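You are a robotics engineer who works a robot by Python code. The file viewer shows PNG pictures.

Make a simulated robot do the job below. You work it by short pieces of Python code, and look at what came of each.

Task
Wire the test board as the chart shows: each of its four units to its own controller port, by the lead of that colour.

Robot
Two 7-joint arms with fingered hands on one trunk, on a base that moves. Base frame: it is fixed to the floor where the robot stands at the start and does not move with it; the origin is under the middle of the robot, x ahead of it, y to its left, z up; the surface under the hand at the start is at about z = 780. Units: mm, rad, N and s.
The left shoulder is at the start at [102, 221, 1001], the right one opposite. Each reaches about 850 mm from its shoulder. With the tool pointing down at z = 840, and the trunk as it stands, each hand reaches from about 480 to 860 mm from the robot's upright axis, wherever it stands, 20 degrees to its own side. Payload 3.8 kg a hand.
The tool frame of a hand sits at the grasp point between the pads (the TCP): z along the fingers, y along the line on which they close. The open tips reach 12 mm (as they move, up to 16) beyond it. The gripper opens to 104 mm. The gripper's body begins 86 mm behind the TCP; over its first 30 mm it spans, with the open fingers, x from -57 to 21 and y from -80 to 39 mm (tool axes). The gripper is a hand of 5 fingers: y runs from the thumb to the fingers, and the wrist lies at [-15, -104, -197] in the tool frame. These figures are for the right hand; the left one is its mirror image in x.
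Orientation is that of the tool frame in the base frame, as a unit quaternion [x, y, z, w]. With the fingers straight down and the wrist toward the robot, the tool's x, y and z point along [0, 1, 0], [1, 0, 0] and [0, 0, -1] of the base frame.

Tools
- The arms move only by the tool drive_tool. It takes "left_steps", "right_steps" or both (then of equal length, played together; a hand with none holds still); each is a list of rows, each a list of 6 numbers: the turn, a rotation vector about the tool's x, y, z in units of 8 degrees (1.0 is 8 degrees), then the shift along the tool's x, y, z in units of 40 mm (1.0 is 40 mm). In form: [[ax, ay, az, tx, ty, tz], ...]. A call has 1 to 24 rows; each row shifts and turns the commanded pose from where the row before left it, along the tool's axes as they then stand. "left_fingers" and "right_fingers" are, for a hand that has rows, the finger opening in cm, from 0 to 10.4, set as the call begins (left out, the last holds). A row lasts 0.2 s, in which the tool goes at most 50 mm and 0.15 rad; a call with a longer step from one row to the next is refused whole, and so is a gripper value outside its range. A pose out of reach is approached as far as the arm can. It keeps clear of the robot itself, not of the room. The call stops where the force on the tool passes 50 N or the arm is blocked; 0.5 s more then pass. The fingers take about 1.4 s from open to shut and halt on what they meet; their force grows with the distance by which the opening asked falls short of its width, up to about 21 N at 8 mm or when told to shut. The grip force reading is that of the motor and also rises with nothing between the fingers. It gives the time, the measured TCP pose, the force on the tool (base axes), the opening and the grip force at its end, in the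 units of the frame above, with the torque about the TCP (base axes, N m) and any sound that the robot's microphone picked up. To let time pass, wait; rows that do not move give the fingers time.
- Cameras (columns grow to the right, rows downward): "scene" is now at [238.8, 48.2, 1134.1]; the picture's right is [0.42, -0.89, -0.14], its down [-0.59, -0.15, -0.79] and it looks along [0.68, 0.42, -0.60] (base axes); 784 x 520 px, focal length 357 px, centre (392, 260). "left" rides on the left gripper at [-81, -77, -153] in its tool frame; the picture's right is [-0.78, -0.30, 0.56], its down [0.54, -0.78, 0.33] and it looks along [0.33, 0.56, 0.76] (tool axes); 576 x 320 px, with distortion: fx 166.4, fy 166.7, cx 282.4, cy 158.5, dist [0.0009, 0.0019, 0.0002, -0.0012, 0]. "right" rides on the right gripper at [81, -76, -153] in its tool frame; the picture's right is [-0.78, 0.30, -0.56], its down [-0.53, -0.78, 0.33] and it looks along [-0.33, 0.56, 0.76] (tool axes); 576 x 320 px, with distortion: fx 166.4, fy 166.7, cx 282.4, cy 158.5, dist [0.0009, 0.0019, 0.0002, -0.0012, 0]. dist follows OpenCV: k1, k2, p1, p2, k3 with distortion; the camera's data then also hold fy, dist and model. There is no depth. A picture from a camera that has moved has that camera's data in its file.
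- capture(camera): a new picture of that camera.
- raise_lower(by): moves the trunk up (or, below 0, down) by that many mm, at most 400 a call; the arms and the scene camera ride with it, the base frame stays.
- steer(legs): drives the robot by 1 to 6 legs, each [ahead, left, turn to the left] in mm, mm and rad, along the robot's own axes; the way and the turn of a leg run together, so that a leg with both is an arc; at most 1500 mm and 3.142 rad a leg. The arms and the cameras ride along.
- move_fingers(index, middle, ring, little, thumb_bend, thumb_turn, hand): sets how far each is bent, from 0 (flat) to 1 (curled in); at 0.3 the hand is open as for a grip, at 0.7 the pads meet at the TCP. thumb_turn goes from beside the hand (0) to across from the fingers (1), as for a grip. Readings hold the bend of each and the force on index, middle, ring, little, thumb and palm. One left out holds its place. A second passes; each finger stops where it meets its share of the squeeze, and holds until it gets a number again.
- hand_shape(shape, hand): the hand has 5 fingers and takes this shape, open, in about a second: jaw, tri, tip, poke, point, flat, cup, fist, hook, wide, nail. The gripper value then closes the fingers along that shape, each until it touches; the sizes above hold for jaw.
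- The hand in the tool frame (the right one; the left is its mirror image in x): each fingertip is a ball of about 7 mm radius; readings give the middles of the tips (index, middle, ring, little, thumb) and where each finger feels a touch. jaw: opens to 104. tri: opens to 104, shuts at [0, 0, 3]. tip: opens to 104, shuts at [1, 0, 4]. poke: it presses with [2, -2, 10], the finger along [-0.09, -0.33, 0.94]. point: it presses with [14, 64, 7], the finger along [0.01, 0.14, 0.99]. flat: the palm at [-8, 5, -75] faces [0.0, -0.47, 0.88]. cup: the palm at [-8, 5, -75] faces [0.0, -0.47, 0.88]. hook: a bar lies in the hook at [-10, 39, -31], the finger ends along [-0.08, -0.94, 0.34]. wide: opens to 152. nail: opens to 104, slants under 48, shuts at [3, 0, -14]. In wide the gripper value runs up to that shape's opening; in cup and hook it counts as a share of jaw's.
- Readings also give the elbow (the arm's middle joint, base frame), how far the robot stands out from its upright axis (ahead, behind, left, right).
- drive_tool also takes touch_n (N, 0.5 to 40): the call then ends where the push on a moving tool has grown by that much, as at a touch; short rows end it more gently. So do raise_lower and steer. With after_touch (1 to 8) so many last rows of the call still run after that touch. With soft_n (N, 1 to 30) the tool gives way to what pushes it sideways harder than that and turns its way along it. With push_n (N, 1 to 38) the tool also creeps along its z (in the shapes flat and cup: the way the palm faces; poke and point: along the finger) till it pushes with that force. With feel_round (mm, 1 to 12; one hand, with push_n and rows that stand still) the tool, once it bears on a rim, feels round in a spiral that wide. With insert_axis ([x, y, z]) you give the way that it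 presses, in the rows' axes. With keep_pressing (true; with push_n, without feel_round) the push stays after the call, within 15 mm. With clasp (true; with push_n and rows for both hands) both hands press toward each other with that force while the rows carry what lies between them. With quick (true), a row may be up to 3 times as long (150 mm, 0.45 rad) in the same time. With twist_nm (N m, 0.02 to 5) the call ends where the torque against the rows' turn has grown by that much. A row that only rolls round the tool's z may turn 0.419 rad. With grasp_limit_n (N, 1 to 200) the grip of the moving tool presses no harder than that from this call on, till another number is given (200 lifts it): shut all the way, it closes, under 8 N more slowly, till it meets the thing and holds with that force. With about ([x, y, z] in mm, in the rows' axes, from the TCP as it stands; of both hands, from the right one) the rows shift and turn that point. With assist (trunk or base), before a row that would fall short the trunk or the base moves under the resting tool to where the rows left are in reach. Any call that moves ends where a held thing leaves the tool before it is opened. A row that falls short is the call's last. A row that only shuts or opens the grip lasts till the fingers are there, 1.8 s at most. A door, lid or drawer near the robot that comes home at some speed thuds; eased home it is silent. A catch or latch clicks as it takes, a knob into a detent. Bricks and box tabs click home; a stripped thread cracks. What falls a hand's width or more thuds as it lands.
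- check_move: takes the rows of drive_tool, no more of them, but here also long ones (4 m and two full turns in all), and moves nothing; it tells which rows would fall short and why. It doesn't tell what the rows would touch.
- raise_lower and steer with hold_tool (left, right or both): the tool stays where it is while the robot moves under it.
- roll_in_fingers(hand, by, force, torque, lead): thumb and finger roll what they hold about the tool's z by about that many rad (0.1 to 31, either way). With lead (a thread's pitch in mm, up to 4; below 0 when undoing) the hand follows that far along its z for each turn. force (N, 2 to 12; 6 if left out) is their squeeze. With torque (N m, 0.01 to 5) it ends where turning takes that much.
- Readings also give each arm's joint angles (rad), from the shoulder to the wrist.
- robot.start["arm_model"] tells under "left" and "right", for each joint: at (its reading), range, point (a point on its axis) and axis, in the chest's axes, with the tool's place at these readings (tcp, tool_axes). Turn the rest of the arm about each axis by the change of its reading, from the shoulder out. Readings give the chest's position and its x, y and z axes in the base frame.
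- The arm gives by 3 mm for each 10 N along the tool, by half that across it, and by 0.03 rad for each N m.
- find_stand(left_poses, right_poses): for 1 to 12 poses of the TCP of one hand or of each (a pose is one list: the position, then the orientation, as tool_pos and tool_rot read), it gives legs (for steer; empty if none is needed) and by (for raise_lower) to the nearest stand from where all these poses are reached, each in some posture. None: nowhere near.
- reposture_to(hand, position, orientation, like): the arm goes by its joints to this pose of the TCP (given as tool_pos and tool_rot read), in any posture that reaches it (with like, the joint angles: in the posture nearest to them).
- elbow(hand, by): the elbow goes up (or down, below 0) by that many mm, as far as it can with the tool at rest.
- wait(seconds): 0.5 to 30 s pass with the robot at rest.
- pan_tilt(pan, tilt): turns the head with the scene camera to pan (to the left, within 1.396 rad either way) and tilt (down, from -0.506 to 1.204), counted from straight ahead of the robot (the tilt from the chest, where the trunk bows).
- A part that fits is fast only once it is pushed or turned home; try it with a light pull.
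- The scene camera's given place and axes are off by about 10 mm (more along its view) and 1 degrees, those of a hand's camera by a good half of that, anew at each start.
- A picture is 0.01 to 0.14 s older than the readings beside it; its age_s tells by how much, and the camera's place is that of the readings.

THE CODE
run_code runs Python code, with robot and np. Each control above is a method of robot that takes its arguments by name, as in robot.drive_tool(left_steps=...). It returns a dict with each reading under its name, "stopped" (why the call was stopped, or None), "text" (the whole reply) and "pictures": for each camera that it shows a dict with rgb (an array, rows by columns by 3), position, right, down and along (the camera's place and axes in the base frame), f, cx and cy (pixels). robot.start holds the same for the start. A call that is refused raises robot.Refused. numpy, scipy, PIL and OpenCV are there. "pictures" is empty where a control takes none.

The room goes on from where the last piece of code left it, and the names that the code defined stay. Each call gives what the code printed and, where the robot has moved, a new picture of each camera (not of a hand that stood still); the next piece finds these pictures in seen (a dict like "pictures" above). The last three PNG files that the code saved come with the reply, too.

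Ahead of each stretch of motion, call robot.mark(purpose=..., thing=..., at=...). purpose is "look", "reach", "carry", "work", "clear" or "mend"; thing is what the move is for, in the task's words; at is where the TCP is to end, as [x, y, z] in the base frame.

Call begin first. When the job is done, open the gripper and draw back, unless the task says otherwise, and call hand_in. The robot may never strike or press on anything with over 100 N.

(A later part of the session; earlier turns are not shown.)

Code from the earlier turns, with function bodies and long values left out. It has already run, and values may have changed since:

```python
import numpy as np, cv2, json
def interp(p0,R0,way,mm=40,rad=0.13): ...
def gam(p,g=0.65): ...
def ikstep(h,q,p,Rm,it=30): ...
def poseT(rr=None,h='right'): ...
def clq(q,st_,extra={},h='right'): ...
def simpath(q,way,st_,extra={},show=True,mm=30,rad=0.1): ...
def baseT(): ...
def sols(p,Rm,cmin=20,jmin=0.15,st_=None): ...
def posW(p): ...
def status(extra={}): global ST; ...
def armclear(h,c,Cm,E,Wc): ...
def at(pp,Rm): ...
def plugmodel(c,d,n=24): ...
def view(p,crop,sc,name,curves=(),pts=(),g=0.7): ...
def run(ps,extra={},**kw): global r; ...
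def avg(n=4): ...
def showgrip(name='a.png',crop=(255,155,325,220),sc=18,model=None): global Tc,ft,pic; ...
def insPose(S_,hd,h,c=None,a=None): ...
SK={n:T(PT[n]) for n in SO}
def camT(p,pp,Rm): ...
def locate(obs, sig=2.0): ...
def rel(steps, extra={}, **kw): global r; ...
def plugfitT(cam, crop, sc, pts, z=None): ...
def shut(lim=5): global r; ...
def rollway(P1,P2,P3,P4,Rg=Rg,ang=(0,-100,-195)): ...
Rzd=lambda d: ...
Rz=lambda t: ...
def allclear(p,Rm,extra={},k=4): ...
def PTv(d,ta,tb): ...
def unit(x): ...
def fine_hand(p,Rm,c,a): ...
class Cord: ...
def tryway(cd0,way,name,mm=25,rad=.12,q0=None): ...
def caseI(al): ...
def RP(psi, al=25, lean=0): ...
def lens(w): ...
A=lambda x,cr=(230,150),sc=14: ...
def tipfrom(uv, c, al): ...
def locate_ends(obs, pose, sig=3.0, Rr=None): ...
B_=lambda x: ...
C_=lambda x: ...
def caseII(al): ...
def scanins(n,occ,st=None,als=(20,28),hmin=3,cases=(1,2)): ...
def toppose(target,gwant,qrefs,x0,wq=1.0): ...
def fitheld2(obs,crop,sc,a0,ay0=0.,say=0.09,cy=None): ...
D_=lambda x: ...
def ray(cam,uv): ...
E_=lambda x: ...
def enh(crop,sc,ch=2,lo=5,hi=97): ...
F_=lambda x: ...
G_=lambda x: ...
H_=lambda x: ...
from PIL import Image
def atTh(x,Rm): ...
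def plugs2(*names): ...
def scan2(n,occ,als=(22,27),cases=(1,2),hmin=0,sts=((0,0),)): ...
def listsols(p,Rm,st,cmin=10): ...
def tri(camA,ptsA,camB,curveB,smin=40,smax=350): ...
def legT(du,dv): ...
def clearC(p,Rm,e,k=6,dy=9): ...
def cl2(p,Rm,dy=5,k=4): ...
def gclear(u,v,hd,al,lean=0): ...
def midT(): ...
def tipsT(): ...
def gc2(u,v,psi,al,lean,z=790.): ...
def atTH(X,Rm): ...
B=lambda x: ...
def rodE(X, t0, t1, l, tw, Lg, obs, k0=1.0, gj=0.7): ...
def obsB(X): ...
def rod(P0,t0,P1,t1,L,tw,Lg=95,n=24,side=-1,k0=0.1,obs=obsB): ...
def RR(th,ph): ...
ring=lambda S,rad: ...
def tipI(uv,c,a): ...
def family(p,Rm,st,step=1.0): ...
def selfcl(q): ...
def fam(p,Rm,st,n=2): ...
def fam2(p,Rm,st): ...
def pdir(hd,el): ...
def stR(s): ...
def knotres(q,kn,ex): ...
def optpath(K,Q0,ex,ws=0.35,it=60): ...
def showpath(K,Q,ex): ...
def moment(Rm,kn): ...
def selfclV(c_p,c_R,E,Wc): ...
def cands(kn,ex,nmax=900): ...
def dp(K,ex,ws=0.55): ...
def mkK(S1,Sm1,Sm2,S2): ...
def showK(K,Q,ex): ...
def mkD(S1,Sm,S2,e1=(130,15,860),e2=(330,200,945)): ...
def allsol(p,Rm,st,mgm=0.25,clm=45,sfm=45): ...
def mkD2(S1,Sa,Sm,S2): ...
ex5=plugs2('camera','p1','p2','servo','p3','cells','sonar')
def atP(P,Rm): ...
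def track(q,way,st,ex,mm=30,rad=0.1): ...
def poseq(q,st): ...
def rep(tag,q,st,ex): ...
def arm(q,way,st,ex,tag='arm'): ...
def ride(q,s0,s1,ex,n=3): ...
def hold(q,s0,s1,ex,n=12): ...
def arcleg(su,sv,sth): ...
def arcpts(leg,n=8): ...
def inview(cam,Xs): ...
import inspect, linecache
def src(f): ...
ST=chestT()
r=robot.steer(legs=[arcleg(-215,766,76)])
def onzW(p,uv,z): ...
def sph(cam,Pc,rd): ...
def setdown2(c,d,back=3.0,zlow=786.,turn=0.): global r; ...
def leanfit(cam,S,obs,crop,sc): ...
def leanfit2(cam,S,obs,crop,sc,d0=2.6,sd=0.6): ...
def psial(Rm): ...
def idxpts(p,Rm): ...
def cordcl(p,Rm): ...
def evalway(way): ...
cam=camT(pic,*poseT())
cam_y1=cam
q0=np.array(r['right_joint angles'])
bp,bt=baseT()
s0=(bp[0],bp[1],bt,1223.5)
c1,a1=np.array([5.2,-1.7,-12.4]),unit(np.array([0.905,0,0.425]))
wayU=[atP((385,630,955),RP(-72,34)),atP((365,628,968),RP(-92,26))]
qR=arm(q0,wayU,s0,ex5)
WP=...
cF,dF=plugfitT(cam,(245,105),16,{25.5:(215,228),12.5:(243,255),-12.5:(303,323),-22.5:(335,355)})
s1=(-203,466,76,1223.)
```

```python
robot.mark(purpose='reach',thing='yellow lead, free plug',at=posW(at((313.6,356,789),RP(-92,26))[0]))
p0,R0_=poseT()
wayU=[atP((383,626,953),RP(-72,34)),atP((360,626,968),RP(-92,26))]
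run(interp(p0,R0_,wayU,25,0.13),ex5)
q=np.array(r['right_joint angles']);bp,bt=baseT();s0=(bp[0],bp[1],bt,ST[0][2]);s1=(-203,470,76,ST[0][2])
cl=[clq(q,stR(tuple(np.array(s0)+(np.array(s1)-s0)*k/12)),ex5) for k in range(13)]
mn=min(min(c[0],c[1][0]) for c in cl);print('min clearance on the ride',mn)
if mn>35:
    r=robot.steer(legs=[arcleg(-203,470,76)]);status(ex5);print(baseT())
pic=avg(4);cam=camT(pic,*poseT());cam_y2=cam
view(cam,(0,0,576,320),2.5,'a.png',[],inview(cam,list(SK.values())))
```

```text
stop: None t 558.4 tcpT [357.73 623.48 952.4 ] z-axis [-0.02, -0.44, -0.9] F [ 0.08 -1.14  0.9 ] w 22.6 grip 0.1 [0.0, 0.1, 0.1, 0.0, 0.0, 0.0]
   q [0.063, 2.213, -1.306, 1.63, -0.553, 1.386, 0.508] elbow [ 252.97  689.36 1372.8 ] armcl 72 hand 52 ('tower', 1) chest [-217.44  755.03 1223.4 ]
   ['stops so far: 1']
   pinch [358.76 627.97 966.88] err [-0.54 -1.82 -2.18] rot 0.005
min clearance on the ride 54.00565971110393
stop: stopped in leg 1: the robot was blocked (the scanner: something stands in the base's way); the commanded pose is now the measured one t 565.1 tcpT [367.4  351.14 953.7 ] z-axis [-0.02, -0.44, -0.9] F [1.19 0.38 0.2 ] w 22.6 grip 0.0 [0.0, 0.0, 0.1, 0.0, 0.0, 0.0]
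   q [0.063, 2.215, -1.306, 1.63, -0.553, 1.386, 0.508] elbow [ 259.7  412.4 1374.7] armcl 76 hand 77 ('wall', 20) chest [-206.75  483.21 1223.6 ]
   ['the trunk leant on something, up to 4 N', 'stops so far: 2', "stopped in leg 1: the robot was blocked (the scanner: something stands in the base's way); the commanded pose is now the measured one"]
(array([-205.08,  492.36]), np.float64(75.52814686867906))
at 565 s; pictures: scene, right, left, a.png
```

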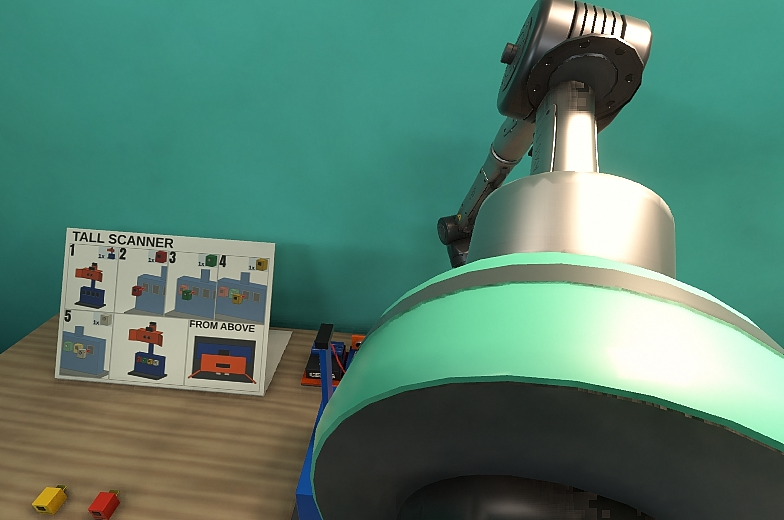

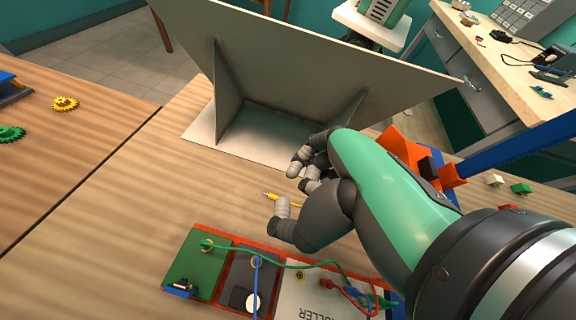

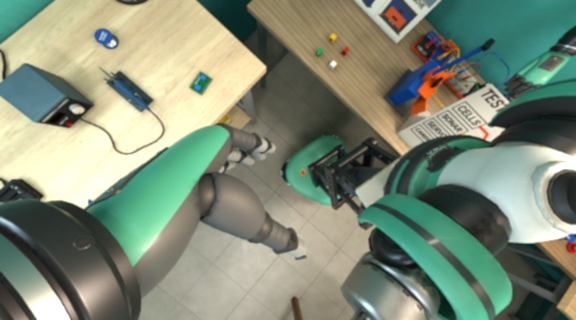

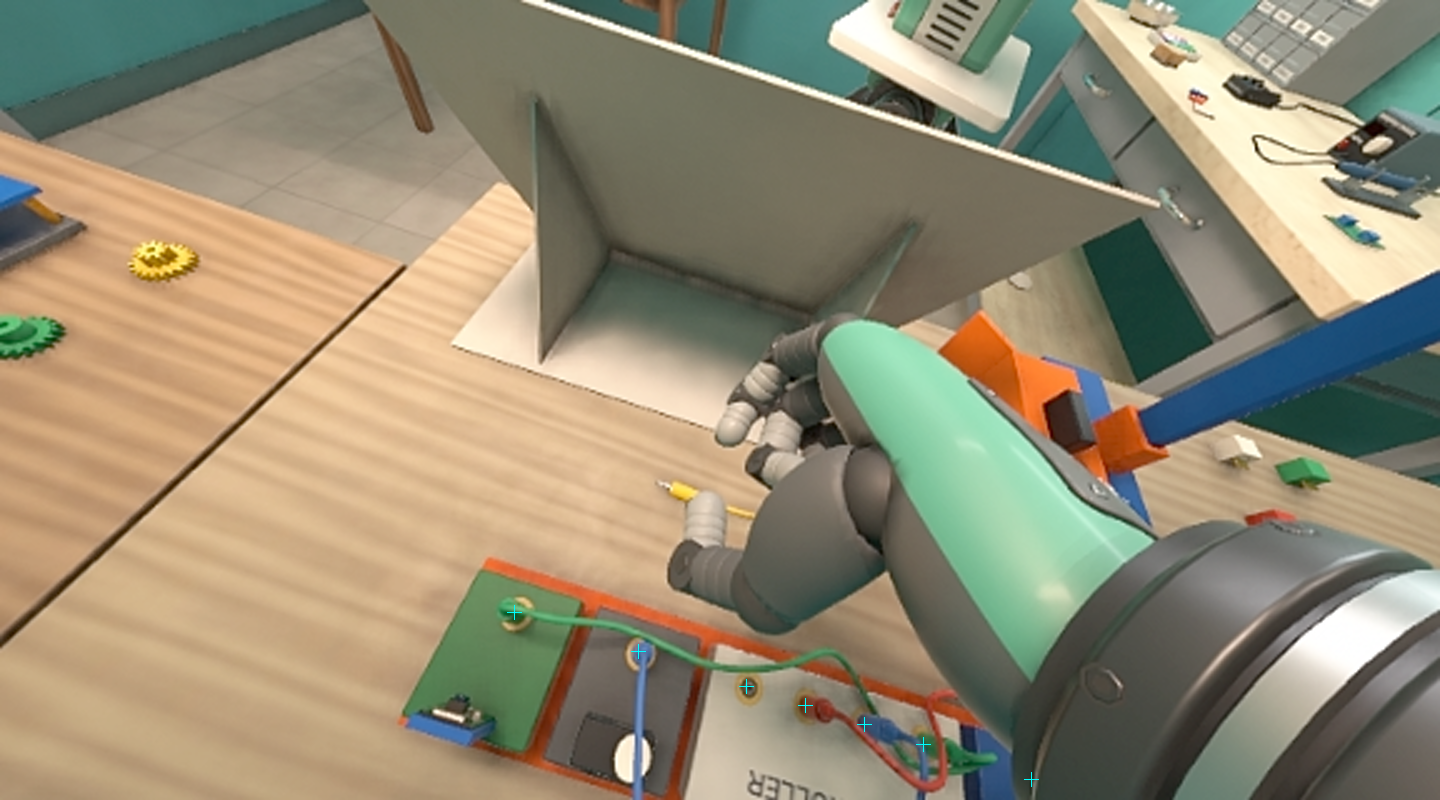

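```python
r=robot.wait(seconds=0.5);status(ex5);print(r['text'][r['text'].index('trunk travel'):])
pts=[np.array(x,float) for x in [(252,92,783),(207,92,1045),(207,515,1045),(240,177,783),(403,226,792),(505,226,792),(335,537,903),(0,0,782),(165,0,782)]]
view(cam,(0,0,576,320),2.5,'a.png',[],inview(cam,pts))
pls=[robot.capture(camera='left')['pictures']['left'] for _ in range(4)];pl=dict(pls[0]);pl['rgb']=np.mean([p['rgb'].astype(float) for p in pls],0).round().astype(np.uint8)
Image.fromarray(cv2.resize(gam(pl,0.6)[60:240,270:510],None,fx=6,fy=6,interpolation=cv2.INTER_CUBIC)).save('b.png')
```

```text
stop: None t 565.6 tcpT [367.4  351.14 953.7 ] z-axis [-0.02, -0.44, -0.9] F [ 0.37 -0.17  0.4 ] w 22.6 grip 0.1 [0.0, 0.1, 0.0, 0.0, 0.0, 0.0]
   q [0.063, 2.215, -1.306, 1.63, -0.553, 1.386, 0.508] elbow [ 259.7  412.4 1374.7] armcl 76 hand 77 ('wall', 20) chest [-206.75  483.21 1223.6 ]
   ['stops so far: 2']
trunk travel left (down, up): [-295.0, 162.0]
robot x, y, heading: [128.3, 431.4, 1.51]
stands out: [359.0, 391.0, 563.0, 734.0]
chest position: [128.4, 422.1, 1223.6]
chest axes: [[0.059, 0.9958, -0.0702], [-0.9982, 0.0592, 0.0], [0.0042, 0.0701, 0.9975]]
head pan, tilt: [-1.25, 0.501]
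stops so far: 2
at 566 s; pictures: scene, a.png, b.png
```

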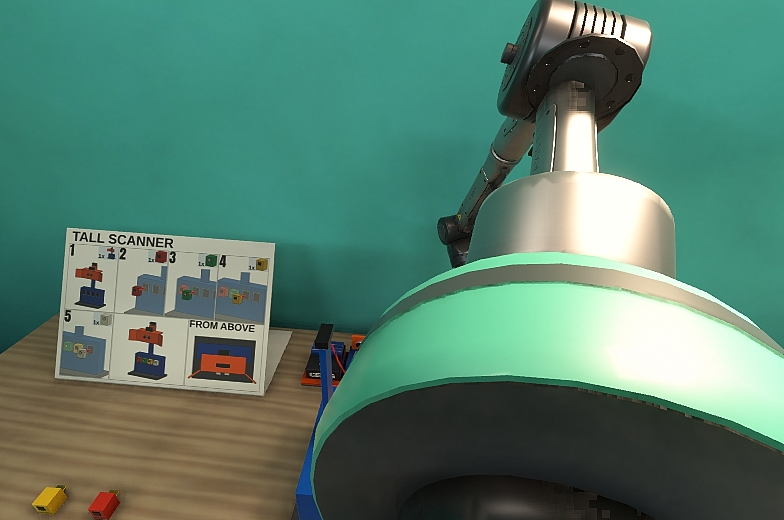

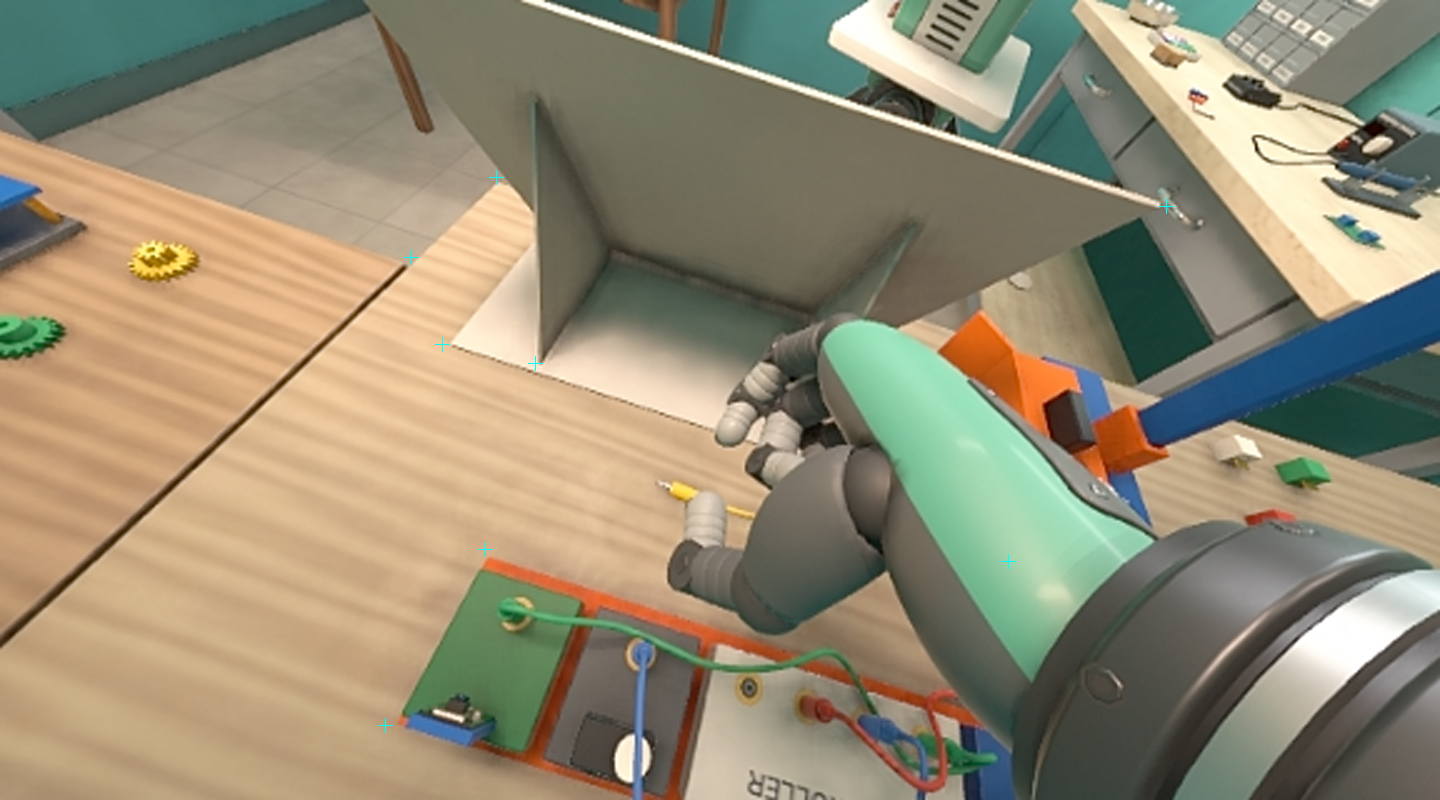

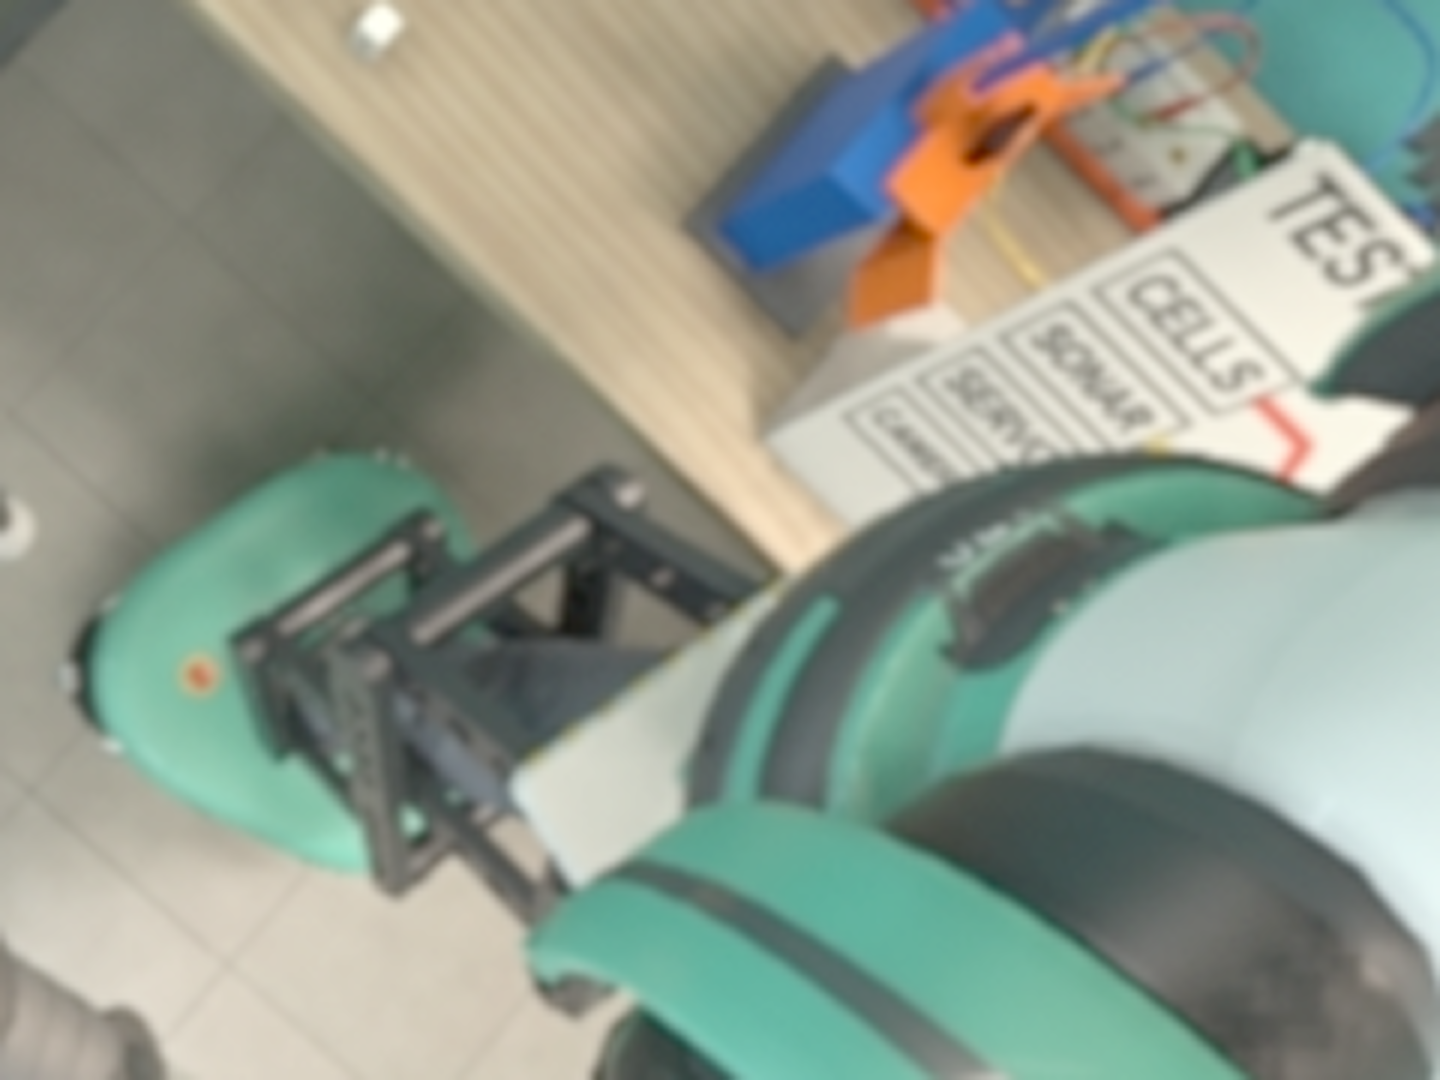

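```python
bp,bt=baseT();s1=(bp[0],bp[1],bt,1223.6)
p_,R_=insPose(SK['p4'],-157,-8,c1,a1);Q,mg,E,sf=allsol(p_,R_,s1,0.03,-20,20)
m=(Q[:,5]>0)&(Q[:,4]>0)&(Q[:,2]<0)
for q_ in Q[m]: print('   ',q_.round(2).tolist(),'arm %.0f'%clq(q_,stR(s1),ex5)[0],clq(q_,stR(s1),ex5)[2].round(0))
view(cam_y2,(190,225,400,320),7,'a.png',[],[],g=0.7)
view(cam_y1,(190,100,280,200),11,'b.png',[],[],g=0.7)
def greenmask(p):
    f=p['rgb'].astype(float);return (f[...,1]>1.25*f[...,0])&(f[...,1]>1.08*f[...,2])&(f[...,1]>50)
```

```text
[-0.93, 1.74, -1.07, 1.64, 1.88, 1.68, -1.11] arm 72 [ 307.  424. 1223.]
    [-0.62, 1.72, -1.32, 1.64, 1.83, 1.64, -1.12] arm 72 [ 305.  412. 1229.]
    [-0.26, 1.72, -1.63, 1.64, 1.77, 1.59, -1.13] arm 72 [ 302.  399. 1235.]
    [0.08, 1.73, -1.92, 1.64, 1.72, 1.54, -1.14] arm 72 [ 298.  386. 1240.]
    [0.36, 1.76, -2.15, 1.64, 1.67, 1.49, -1.14] arm 72 [ 294.  373. 1244.]
    [0.57, 1.79, -2.32, 1.64, 1.62, 1.45, -1.15] arm 70 [ 289.  360. 1248.]
    [0.73, 1.83, -2.43, 1.64, 1.57, 1.4, -1.15] arm 68 [ 283.  347. 1251.]
    [0.85, 1.87, -2.5, 1.64, 1.52, 1.35, -1.15] arm 66 [ 276.  335. 1253.]
    [1.57, 2.46, -2.53, 1.64, 0.69, 0.8, -0.84] arm 9 [ 154.  210. 1211.]
    [1.61, 2.5, -2.51, 1.64, 0.6, 0.77, -0.78] arm 2 [ 143.  205. 1203.]
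at 566 s; pictures: a.png, b.png
```

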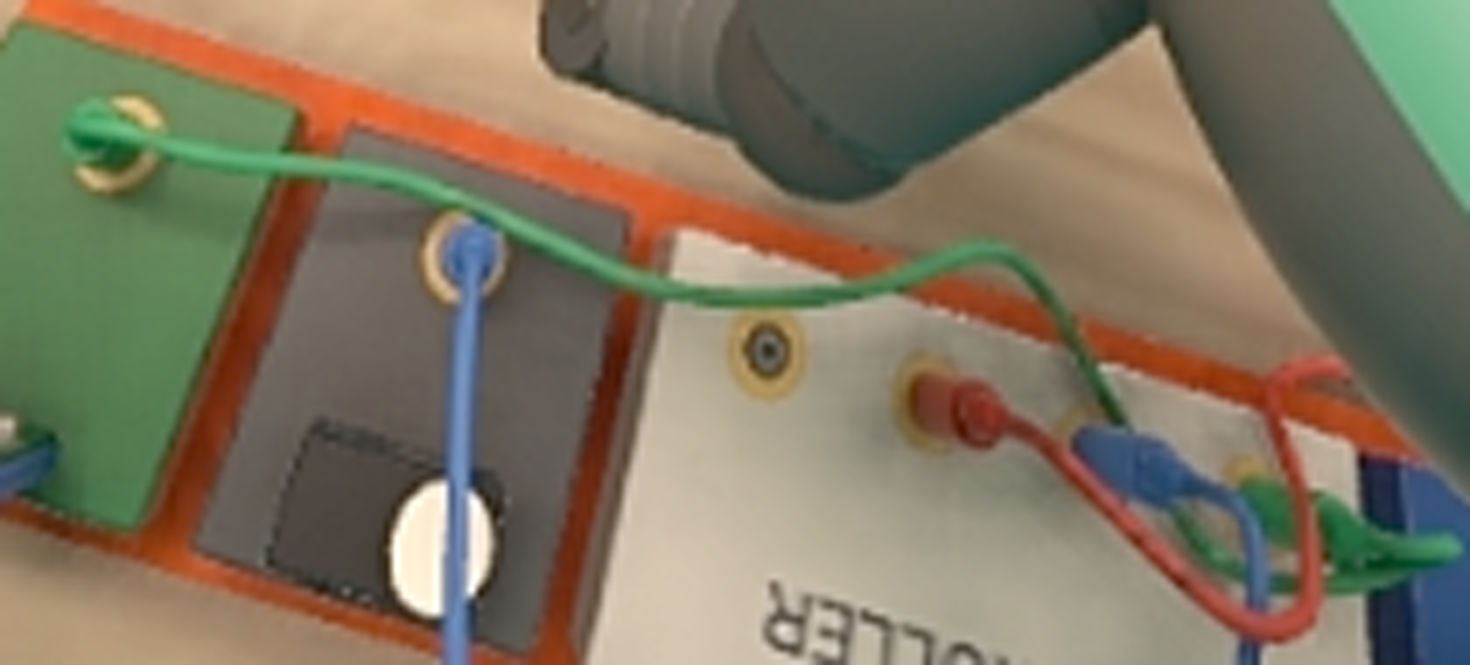

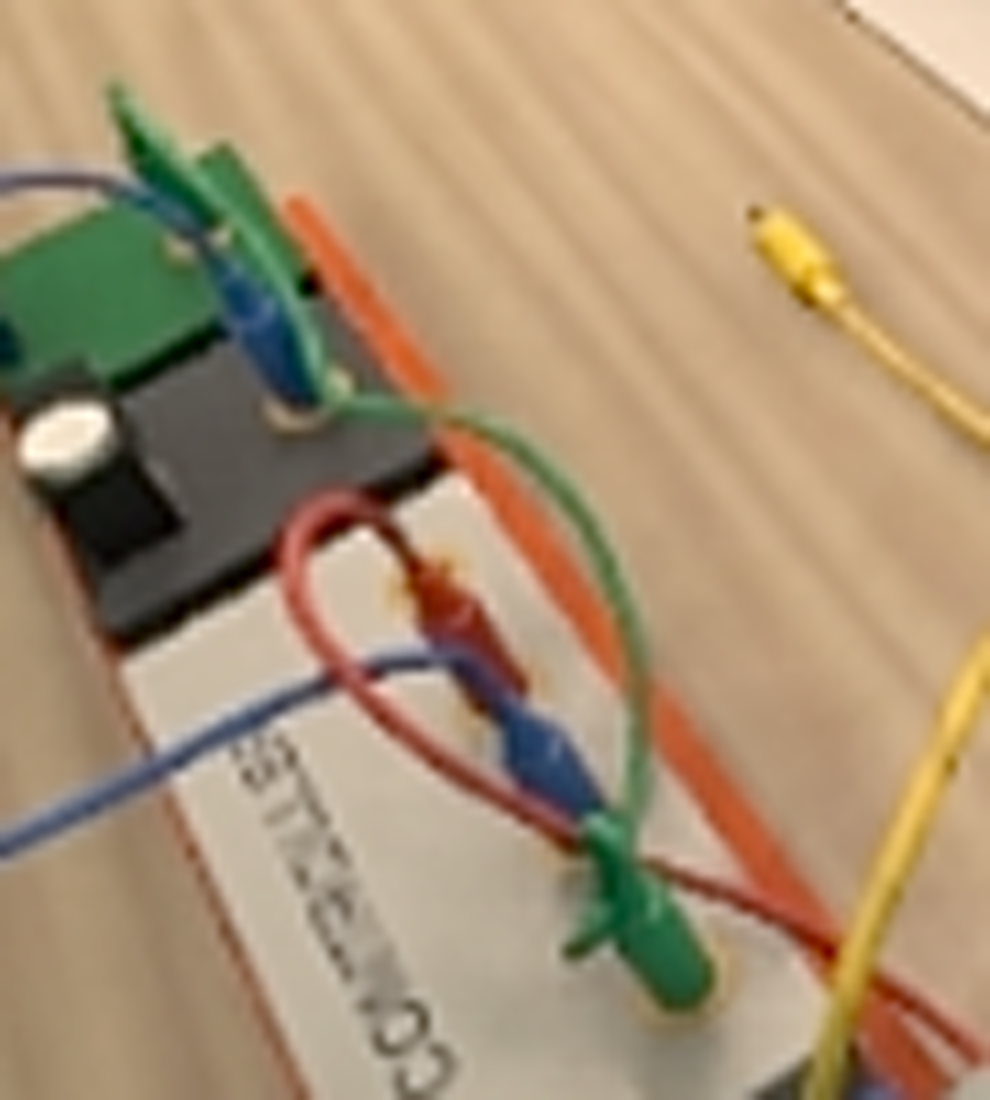

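```python
def dens(pts,n=12): pts=np.array(pts,float);return np.vstack([np.linspace(a,b,n,endpoint=False) for a,b in zip(pts,pts[1:])]+[pts[-1:]])
g2=[(300,166),(400,180),(480,212),(560,254),(640,284),(720,295),(800,295),(870,285),(940,260),(990,248),(1035,280),(1075,345),(1110,410)]
g1=dens([(120,100),(190,180),(260,260),(305,330),(325,385),(350,405),(420,412),(490,430),(560,490),(610,570),(638,660),(638,760),(625,830)])
p0,R0_=poseT();pic=avg(4)
pT,RT=locate({'p4':A((768,350),(190,225),7),'servo':A((462,256),(190,225),7),'camera':A((118,143),(190,225),7),'p3':A((928,400),(190,225),7)},sig=3);camL=camT(pic,pT,RT);off=pT-p0
R1s=[ray(cam_y1,*A(x,(190,100),11)) for x in g1]
GC=[]
for x in g2:
    o,d=ray(camL,*A(x,(190,225),7));best=[]
    for o1,d1 in R1s:
        s=np.linalg.lstsq(np.c_[d,-d1],o1-o,rcond=None)[0];X=o+s[0]*d;best.append((np.linalg.norm(X-o1-s[1]*d1),X))
    b=min(best,key=lambda z:z[0]);GC.append(b[1]);print(x,b[1].round(0),'%.1f'%b[0])
print(camL['position'])
view(camL,(245,180,315,220),18,'a.png',plugmodel(cF,dF),[],g=0.7)
```

```text
shift [-0.43 -1.76  1.52  0.12 -0.07 -2.08] res [-0.32 -0.09  0.12 -0.44 -0.05  0.16  0.21  0.34]
(300, 166) [425. 307. 785.] 0.0
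(400, 180) [425. 333. 854.] 0.0
(480, 212) [424. 352. 812.] 0.0
(560, 254) [422. 387. 673.] 0.0
(640, 284) [423. 410. 701.] 0.5
(720, 295) [429. 388. 913.] 0.0
(800, 295) [424. 408. 887.] 0.0
(870, 285) [417. 428. 862.] 0.1
(940, 260) [403. 460. 814.] 0.0
(990, 248) [402. 459. 845.] 0.1
(1035, 280) [404. 474. 837.] 0.0
(1075, 345) [417. 459. 885.] 0.1
(1110, 410) [428. 439. 937.] 0.0
[ 438.24  340.42 1124.98]
at 566 s; pictures: a.png
```

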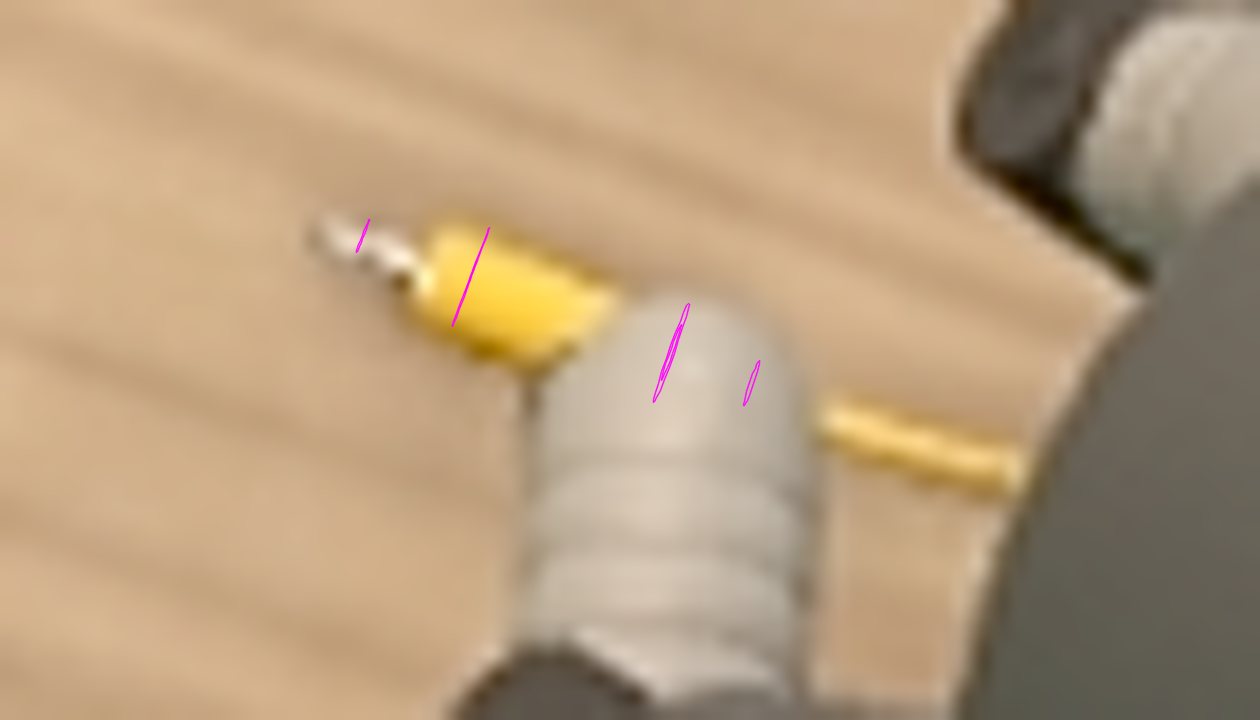

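```python
cF,dF=plugfitT(camT(pic,p0,R0_),(245,180),18,{25.5:(320,228),12.5:(432,265),-30:(830,420)})
psi=np.degrees(np.arctan2(dF[1],dF[0]));print(psi)
psi=-93.
RG=RP(psi,26);g=cF-3*dF
way=[at((g[0]+18,g[1],900),RG),at((g[0],g[1],845),RG),at((g[0],g[1],818),RG)]
q0=np.array(r['right_joint angles']);simpath(q0,way,ST,ex5)
robot.mark(purpose='reach',thing='yellow lead, free plug',at=posW(at((g[0],g[1],789),RG)[0]))
run(interp(p0,R0_,way[:2],28,0.1)+interp(*way[1],way[2:],14,0.1),ex5,right_fingers=2.2)
pic=avg(4);p0,R0_=poseT();cam=camT(pic,p0,R0_)
view(cam,(250,170,310,220),20,'a.png',[],[],g=0.7)
```

```text
plug [315.33 352.5  788.  ] dir [-0.045, -0.999, 0.0] res [ 1.3   0.38  0.87  0.55 -2.22 -0.74]
-92.56043265930292
   -> [332.43 351.03 885.51] q [0.03, 2.09, -1.31, 1.69, -0.59, 1.21, 0.59] elbow [ 279.56  411.75 1340.8 ] arm 87 (end 110) hand 62 ('rl_servo', 3) err 0.0
   -> [314.43 351.03 830.51] q [-0.0, 1.95, -1.3, 1.66, -0.63, 1.11, 0.65] elbow [ 293.74  409.85 1301.68] arm 113 (end 113) hand 48 ('rib2', 12) err 0.0
   -> [314.43 351.03 803.51] q [-0.02, 1.86, -1.28, 1.6, -0.66, 1.1, 0.66] elbow [ 299.41  407.87 1276.84] arm 97 (end 97) hand 28 ('table', 3) err 0.0
stop: None t 567.8 tcpT [313.6  348.45 804.1 ] z-axis [-0.02, -0.44, -0.9] F [0.37 0.34 0.2 ] w 22.6 grip 0.0 [0.0, 0.0, 0.0, 0.0, 0.1, 0.0]
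   q [-0.024, 1.868, -1.285, 1.599, -0.651, 1.094, 0.651] elbow [ 298.21  407.67 1277.4 ] armcl 97 hand 29 ('table', 3) chest [-206.75  483.21 1223.7 ]
   ['stops so far: 2']
   pinch [314.65 352.9  818.59] err [-0.82 -2.58  0.59] rot 0.005
at 568 s; pictures: scene, right, a.png
```

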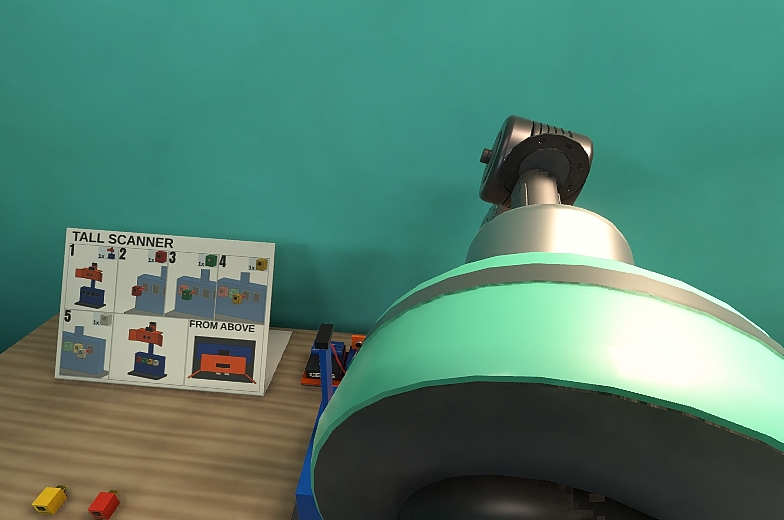

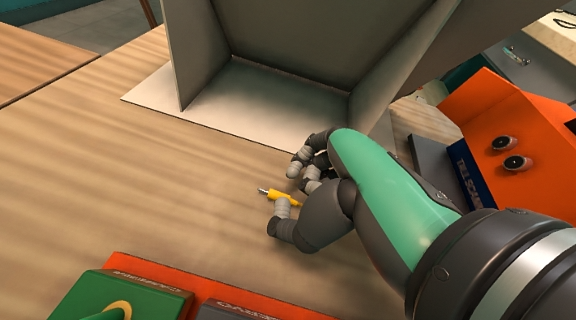

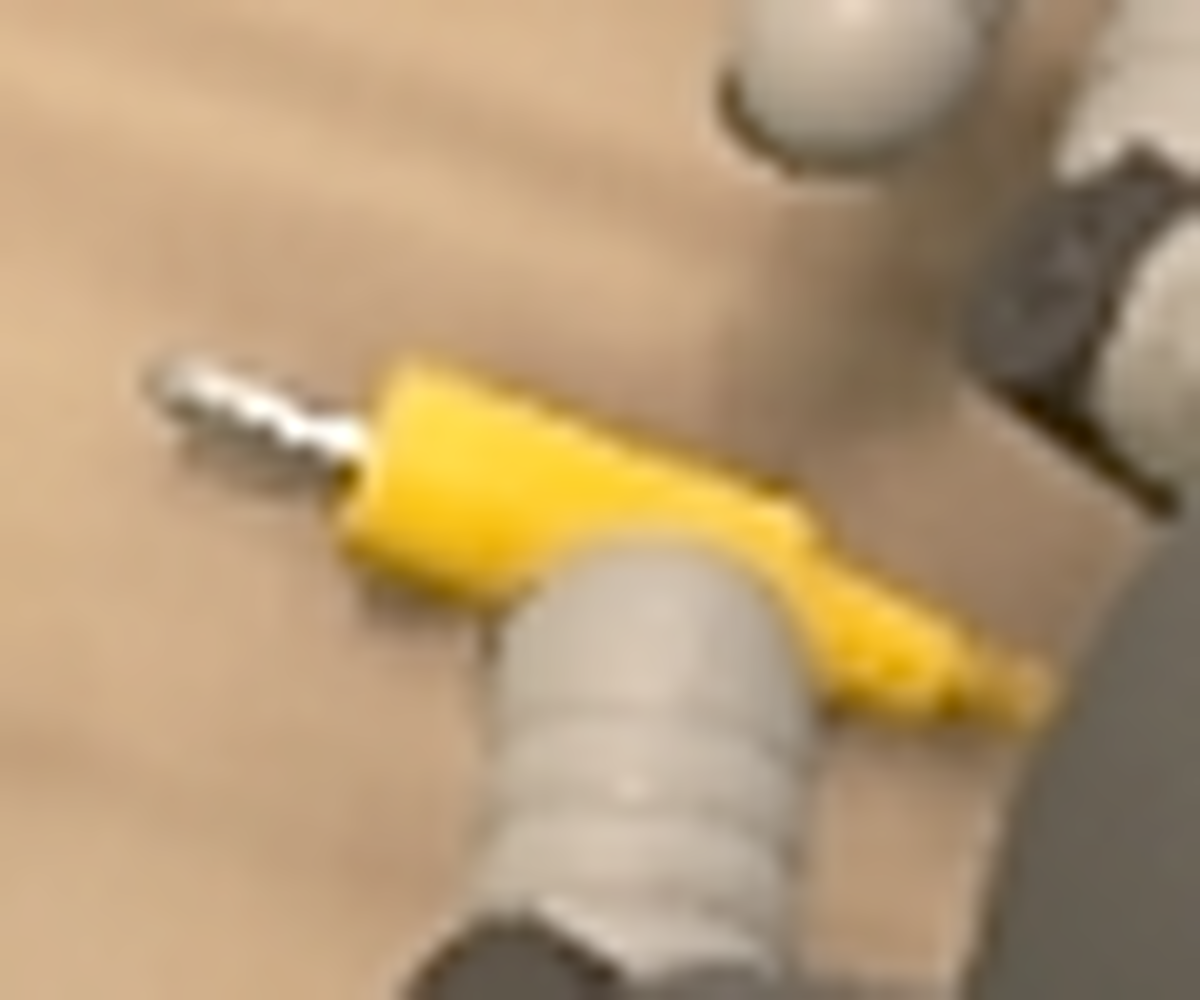

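```python
cF,dF=plugfitT(cam,(250,170),20,{25.5:(155,375),12.5:(368,452),-12.5:(775,605),-22.5:(945,672)})
psi=np.degrees(np.arctan2(dF[1],dF[0]));print(psi)
setdown2(cF,dF,3.0,786.,float(np.clip(psi+93,-5,5)));tipsT()
pic=avg(4);p0,R0_=poseT();cam=camT(pic,p0,R0_)
view(cam,(250,160,320,220),17,'a.png',plugmodel(cF,dF),[],g=0.6)
```

```text
plug [314.34 348.49 788.  ] dir [-0.047, -0.999, 0.0] res [ 0.41  0.09  0.17  0.16 -0.08  0.07 -0.52 -0.24]
-92.68207972313871
shift [ 0.36 -1.79 -0.  ] 20.86687076162366
stop: stopped in row 15 (right hand): the force on the tool changed by as much as was asked; the commanded pose now lies on the row's line, as far along as the tool got t 571.6 tcpT [313.97 348.28 775.  ] z-axis [-0.02, -0.44, -0.9] F [ 0.88 -0.17  0.4 ] w 22.6 grip 0.0 [0.1, 0.0, 0.0, 0.1, 0.8, 0.0]
   q [-0.037, 1.768, -1.265, 1.513, -0.684, 1.089, 0.667] elbow [ 300.83  409.1  1246.9 ] armcl 72 hand -1 ('table', 3) chest [-206.85  483.23 1223.6 ]
   ['stops so far: 2', "stopped in row 15 (right hand): the force on the tool changed by as much as was asked; the commanded pose now lies on the row's line, as far along as the tool got"]
   moved [  0.37  -0.17 -29.1 ] tip z 763.5 touch [None, None, None, None, [-2.1, -21.8, -8.4]]
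   index [296.1  353.47 788.91] thumb [333.78 350.17 789.97] touch [None, None, None, None, [336.0, 352.8, 781.6]]
at 572 s; pictures: scene, right, a.png
```

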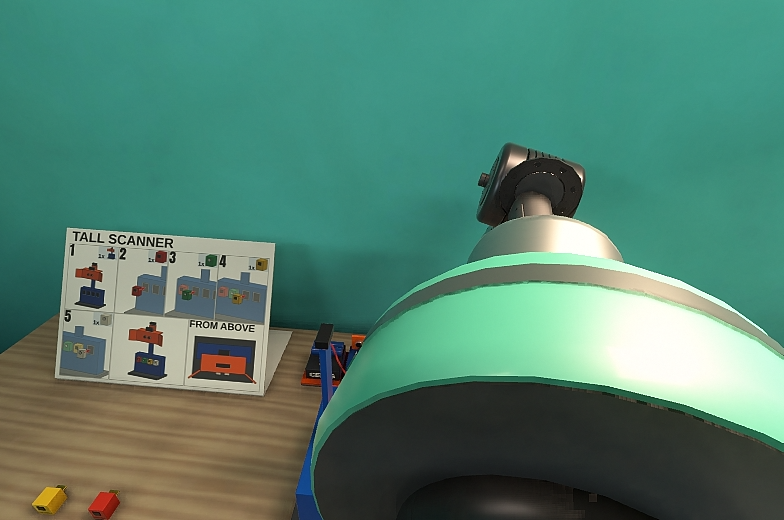

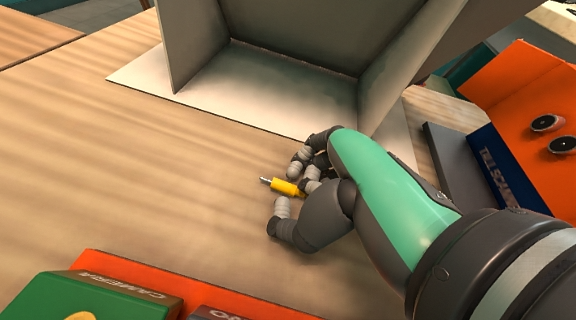

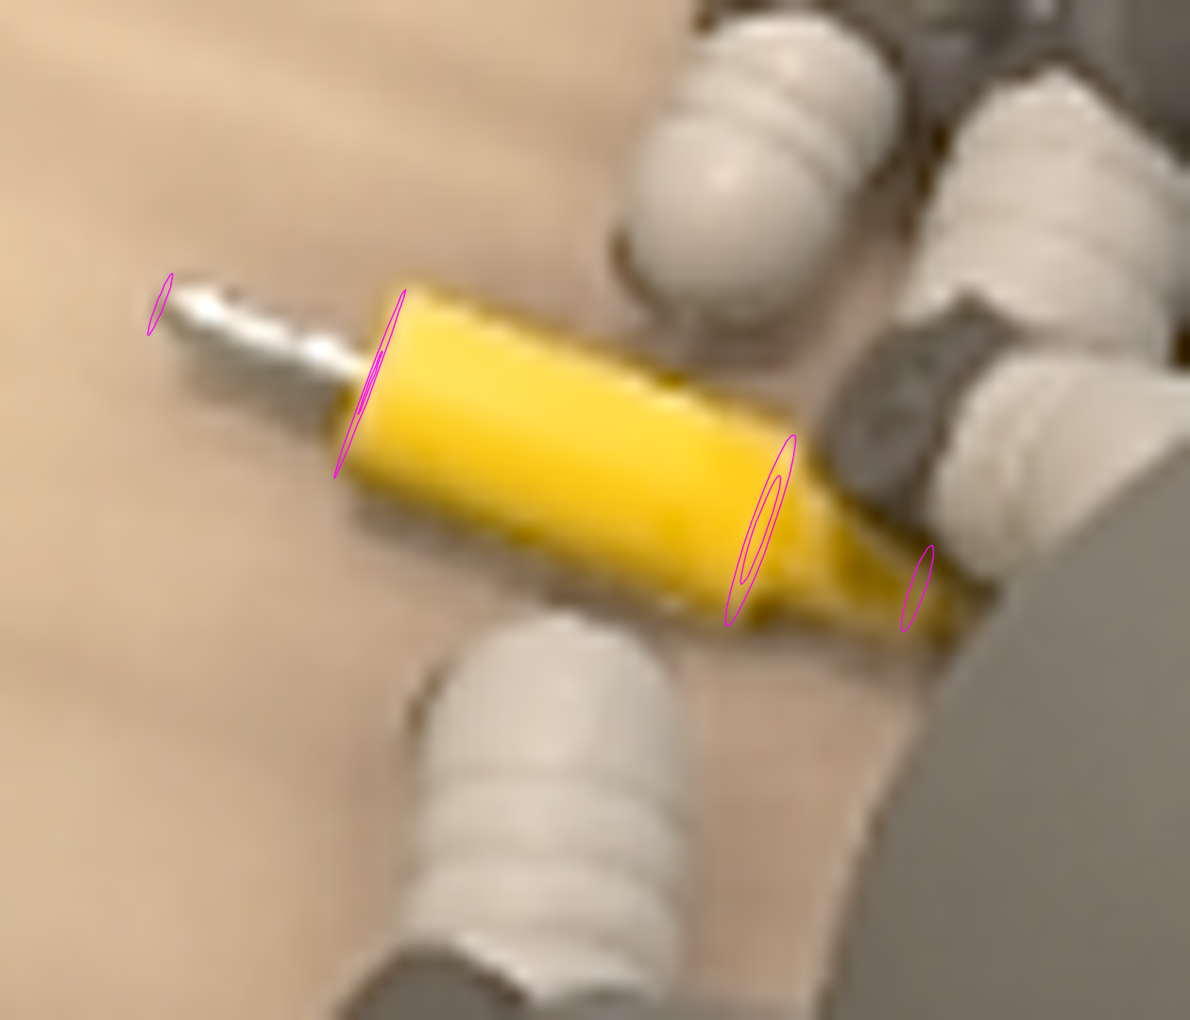

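```python
shut();tipsT()
if r['right_gripper_width']>4:
    robot.mark(purpose='carry',thing='yellow lead plug to port 4',at=posW(insPose(SK['p4'],-157,0,c1,a1)[0]))
    rel([(0,0,6)]*4,ex5)
showgrip('a.png',(255,155,325,220),16,model=(c1,a1))
```

```text
stop: None t 573.8 tcpT [313.79 350.45 772.4 ] z-axis [-0.03, -0.44, -0.9] F [0.07 0.9  2.4 ] w 6.6 grip 5.6 [5.8, 0.0, 0.0, 0.0, 5.2, 0.0]
   q [-0.037, 1.766, -1.265, 1.513, -0.686, 1.089, 0.668] elbow [ 300.83  409.1  1246.9 ] armcl 72 hand -2 ('table', 3) chest [-207.15  483.28 1223.7 ]
   ['stops so far: 2']
   index [304.68 353.65 786.55] thumb [327.53 353.98 786.98] touch [[307.8, 353.6, 784.6], None, None, None, [322.4, 354.2, 785.3]]
stop: None t 575.0 tcpT [313.82 347.49 796.2 ] z-axis [-0.02, -0.44, -0.9] F [ 0.98 -0.19  0.4 ] w 6.5 grip 3.2 [2.6, 0.0, 0.1, 0.1, 2.5, 0.0]
   q [-0.033, 1.843, -1.279, 1.58, -0.656, 1.087, 0.653] elbow [ 299.23  407.68 1270.8 ] armcl 90 hand 20 ('table', 3) chest [-206.75  483.21 1223.7 ]
   ['stops so far: 2']
   moved [ 0.04 -2.96 23.8 ] tip z 784.8 touch [[2.9, 4.0, -13.3], None, None, None, [3.5, -7.3, -13.5]]
tips [  4.3   8.8 -13. ] [  2.6 -13.5 -15. ] dist 22.5 {'right_touch': [[2.9, 4.0, -13.3], None, None, None, [3.5, -7.3, -13.5]]}
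at 575 s; pictures: scene, right, a.png
```

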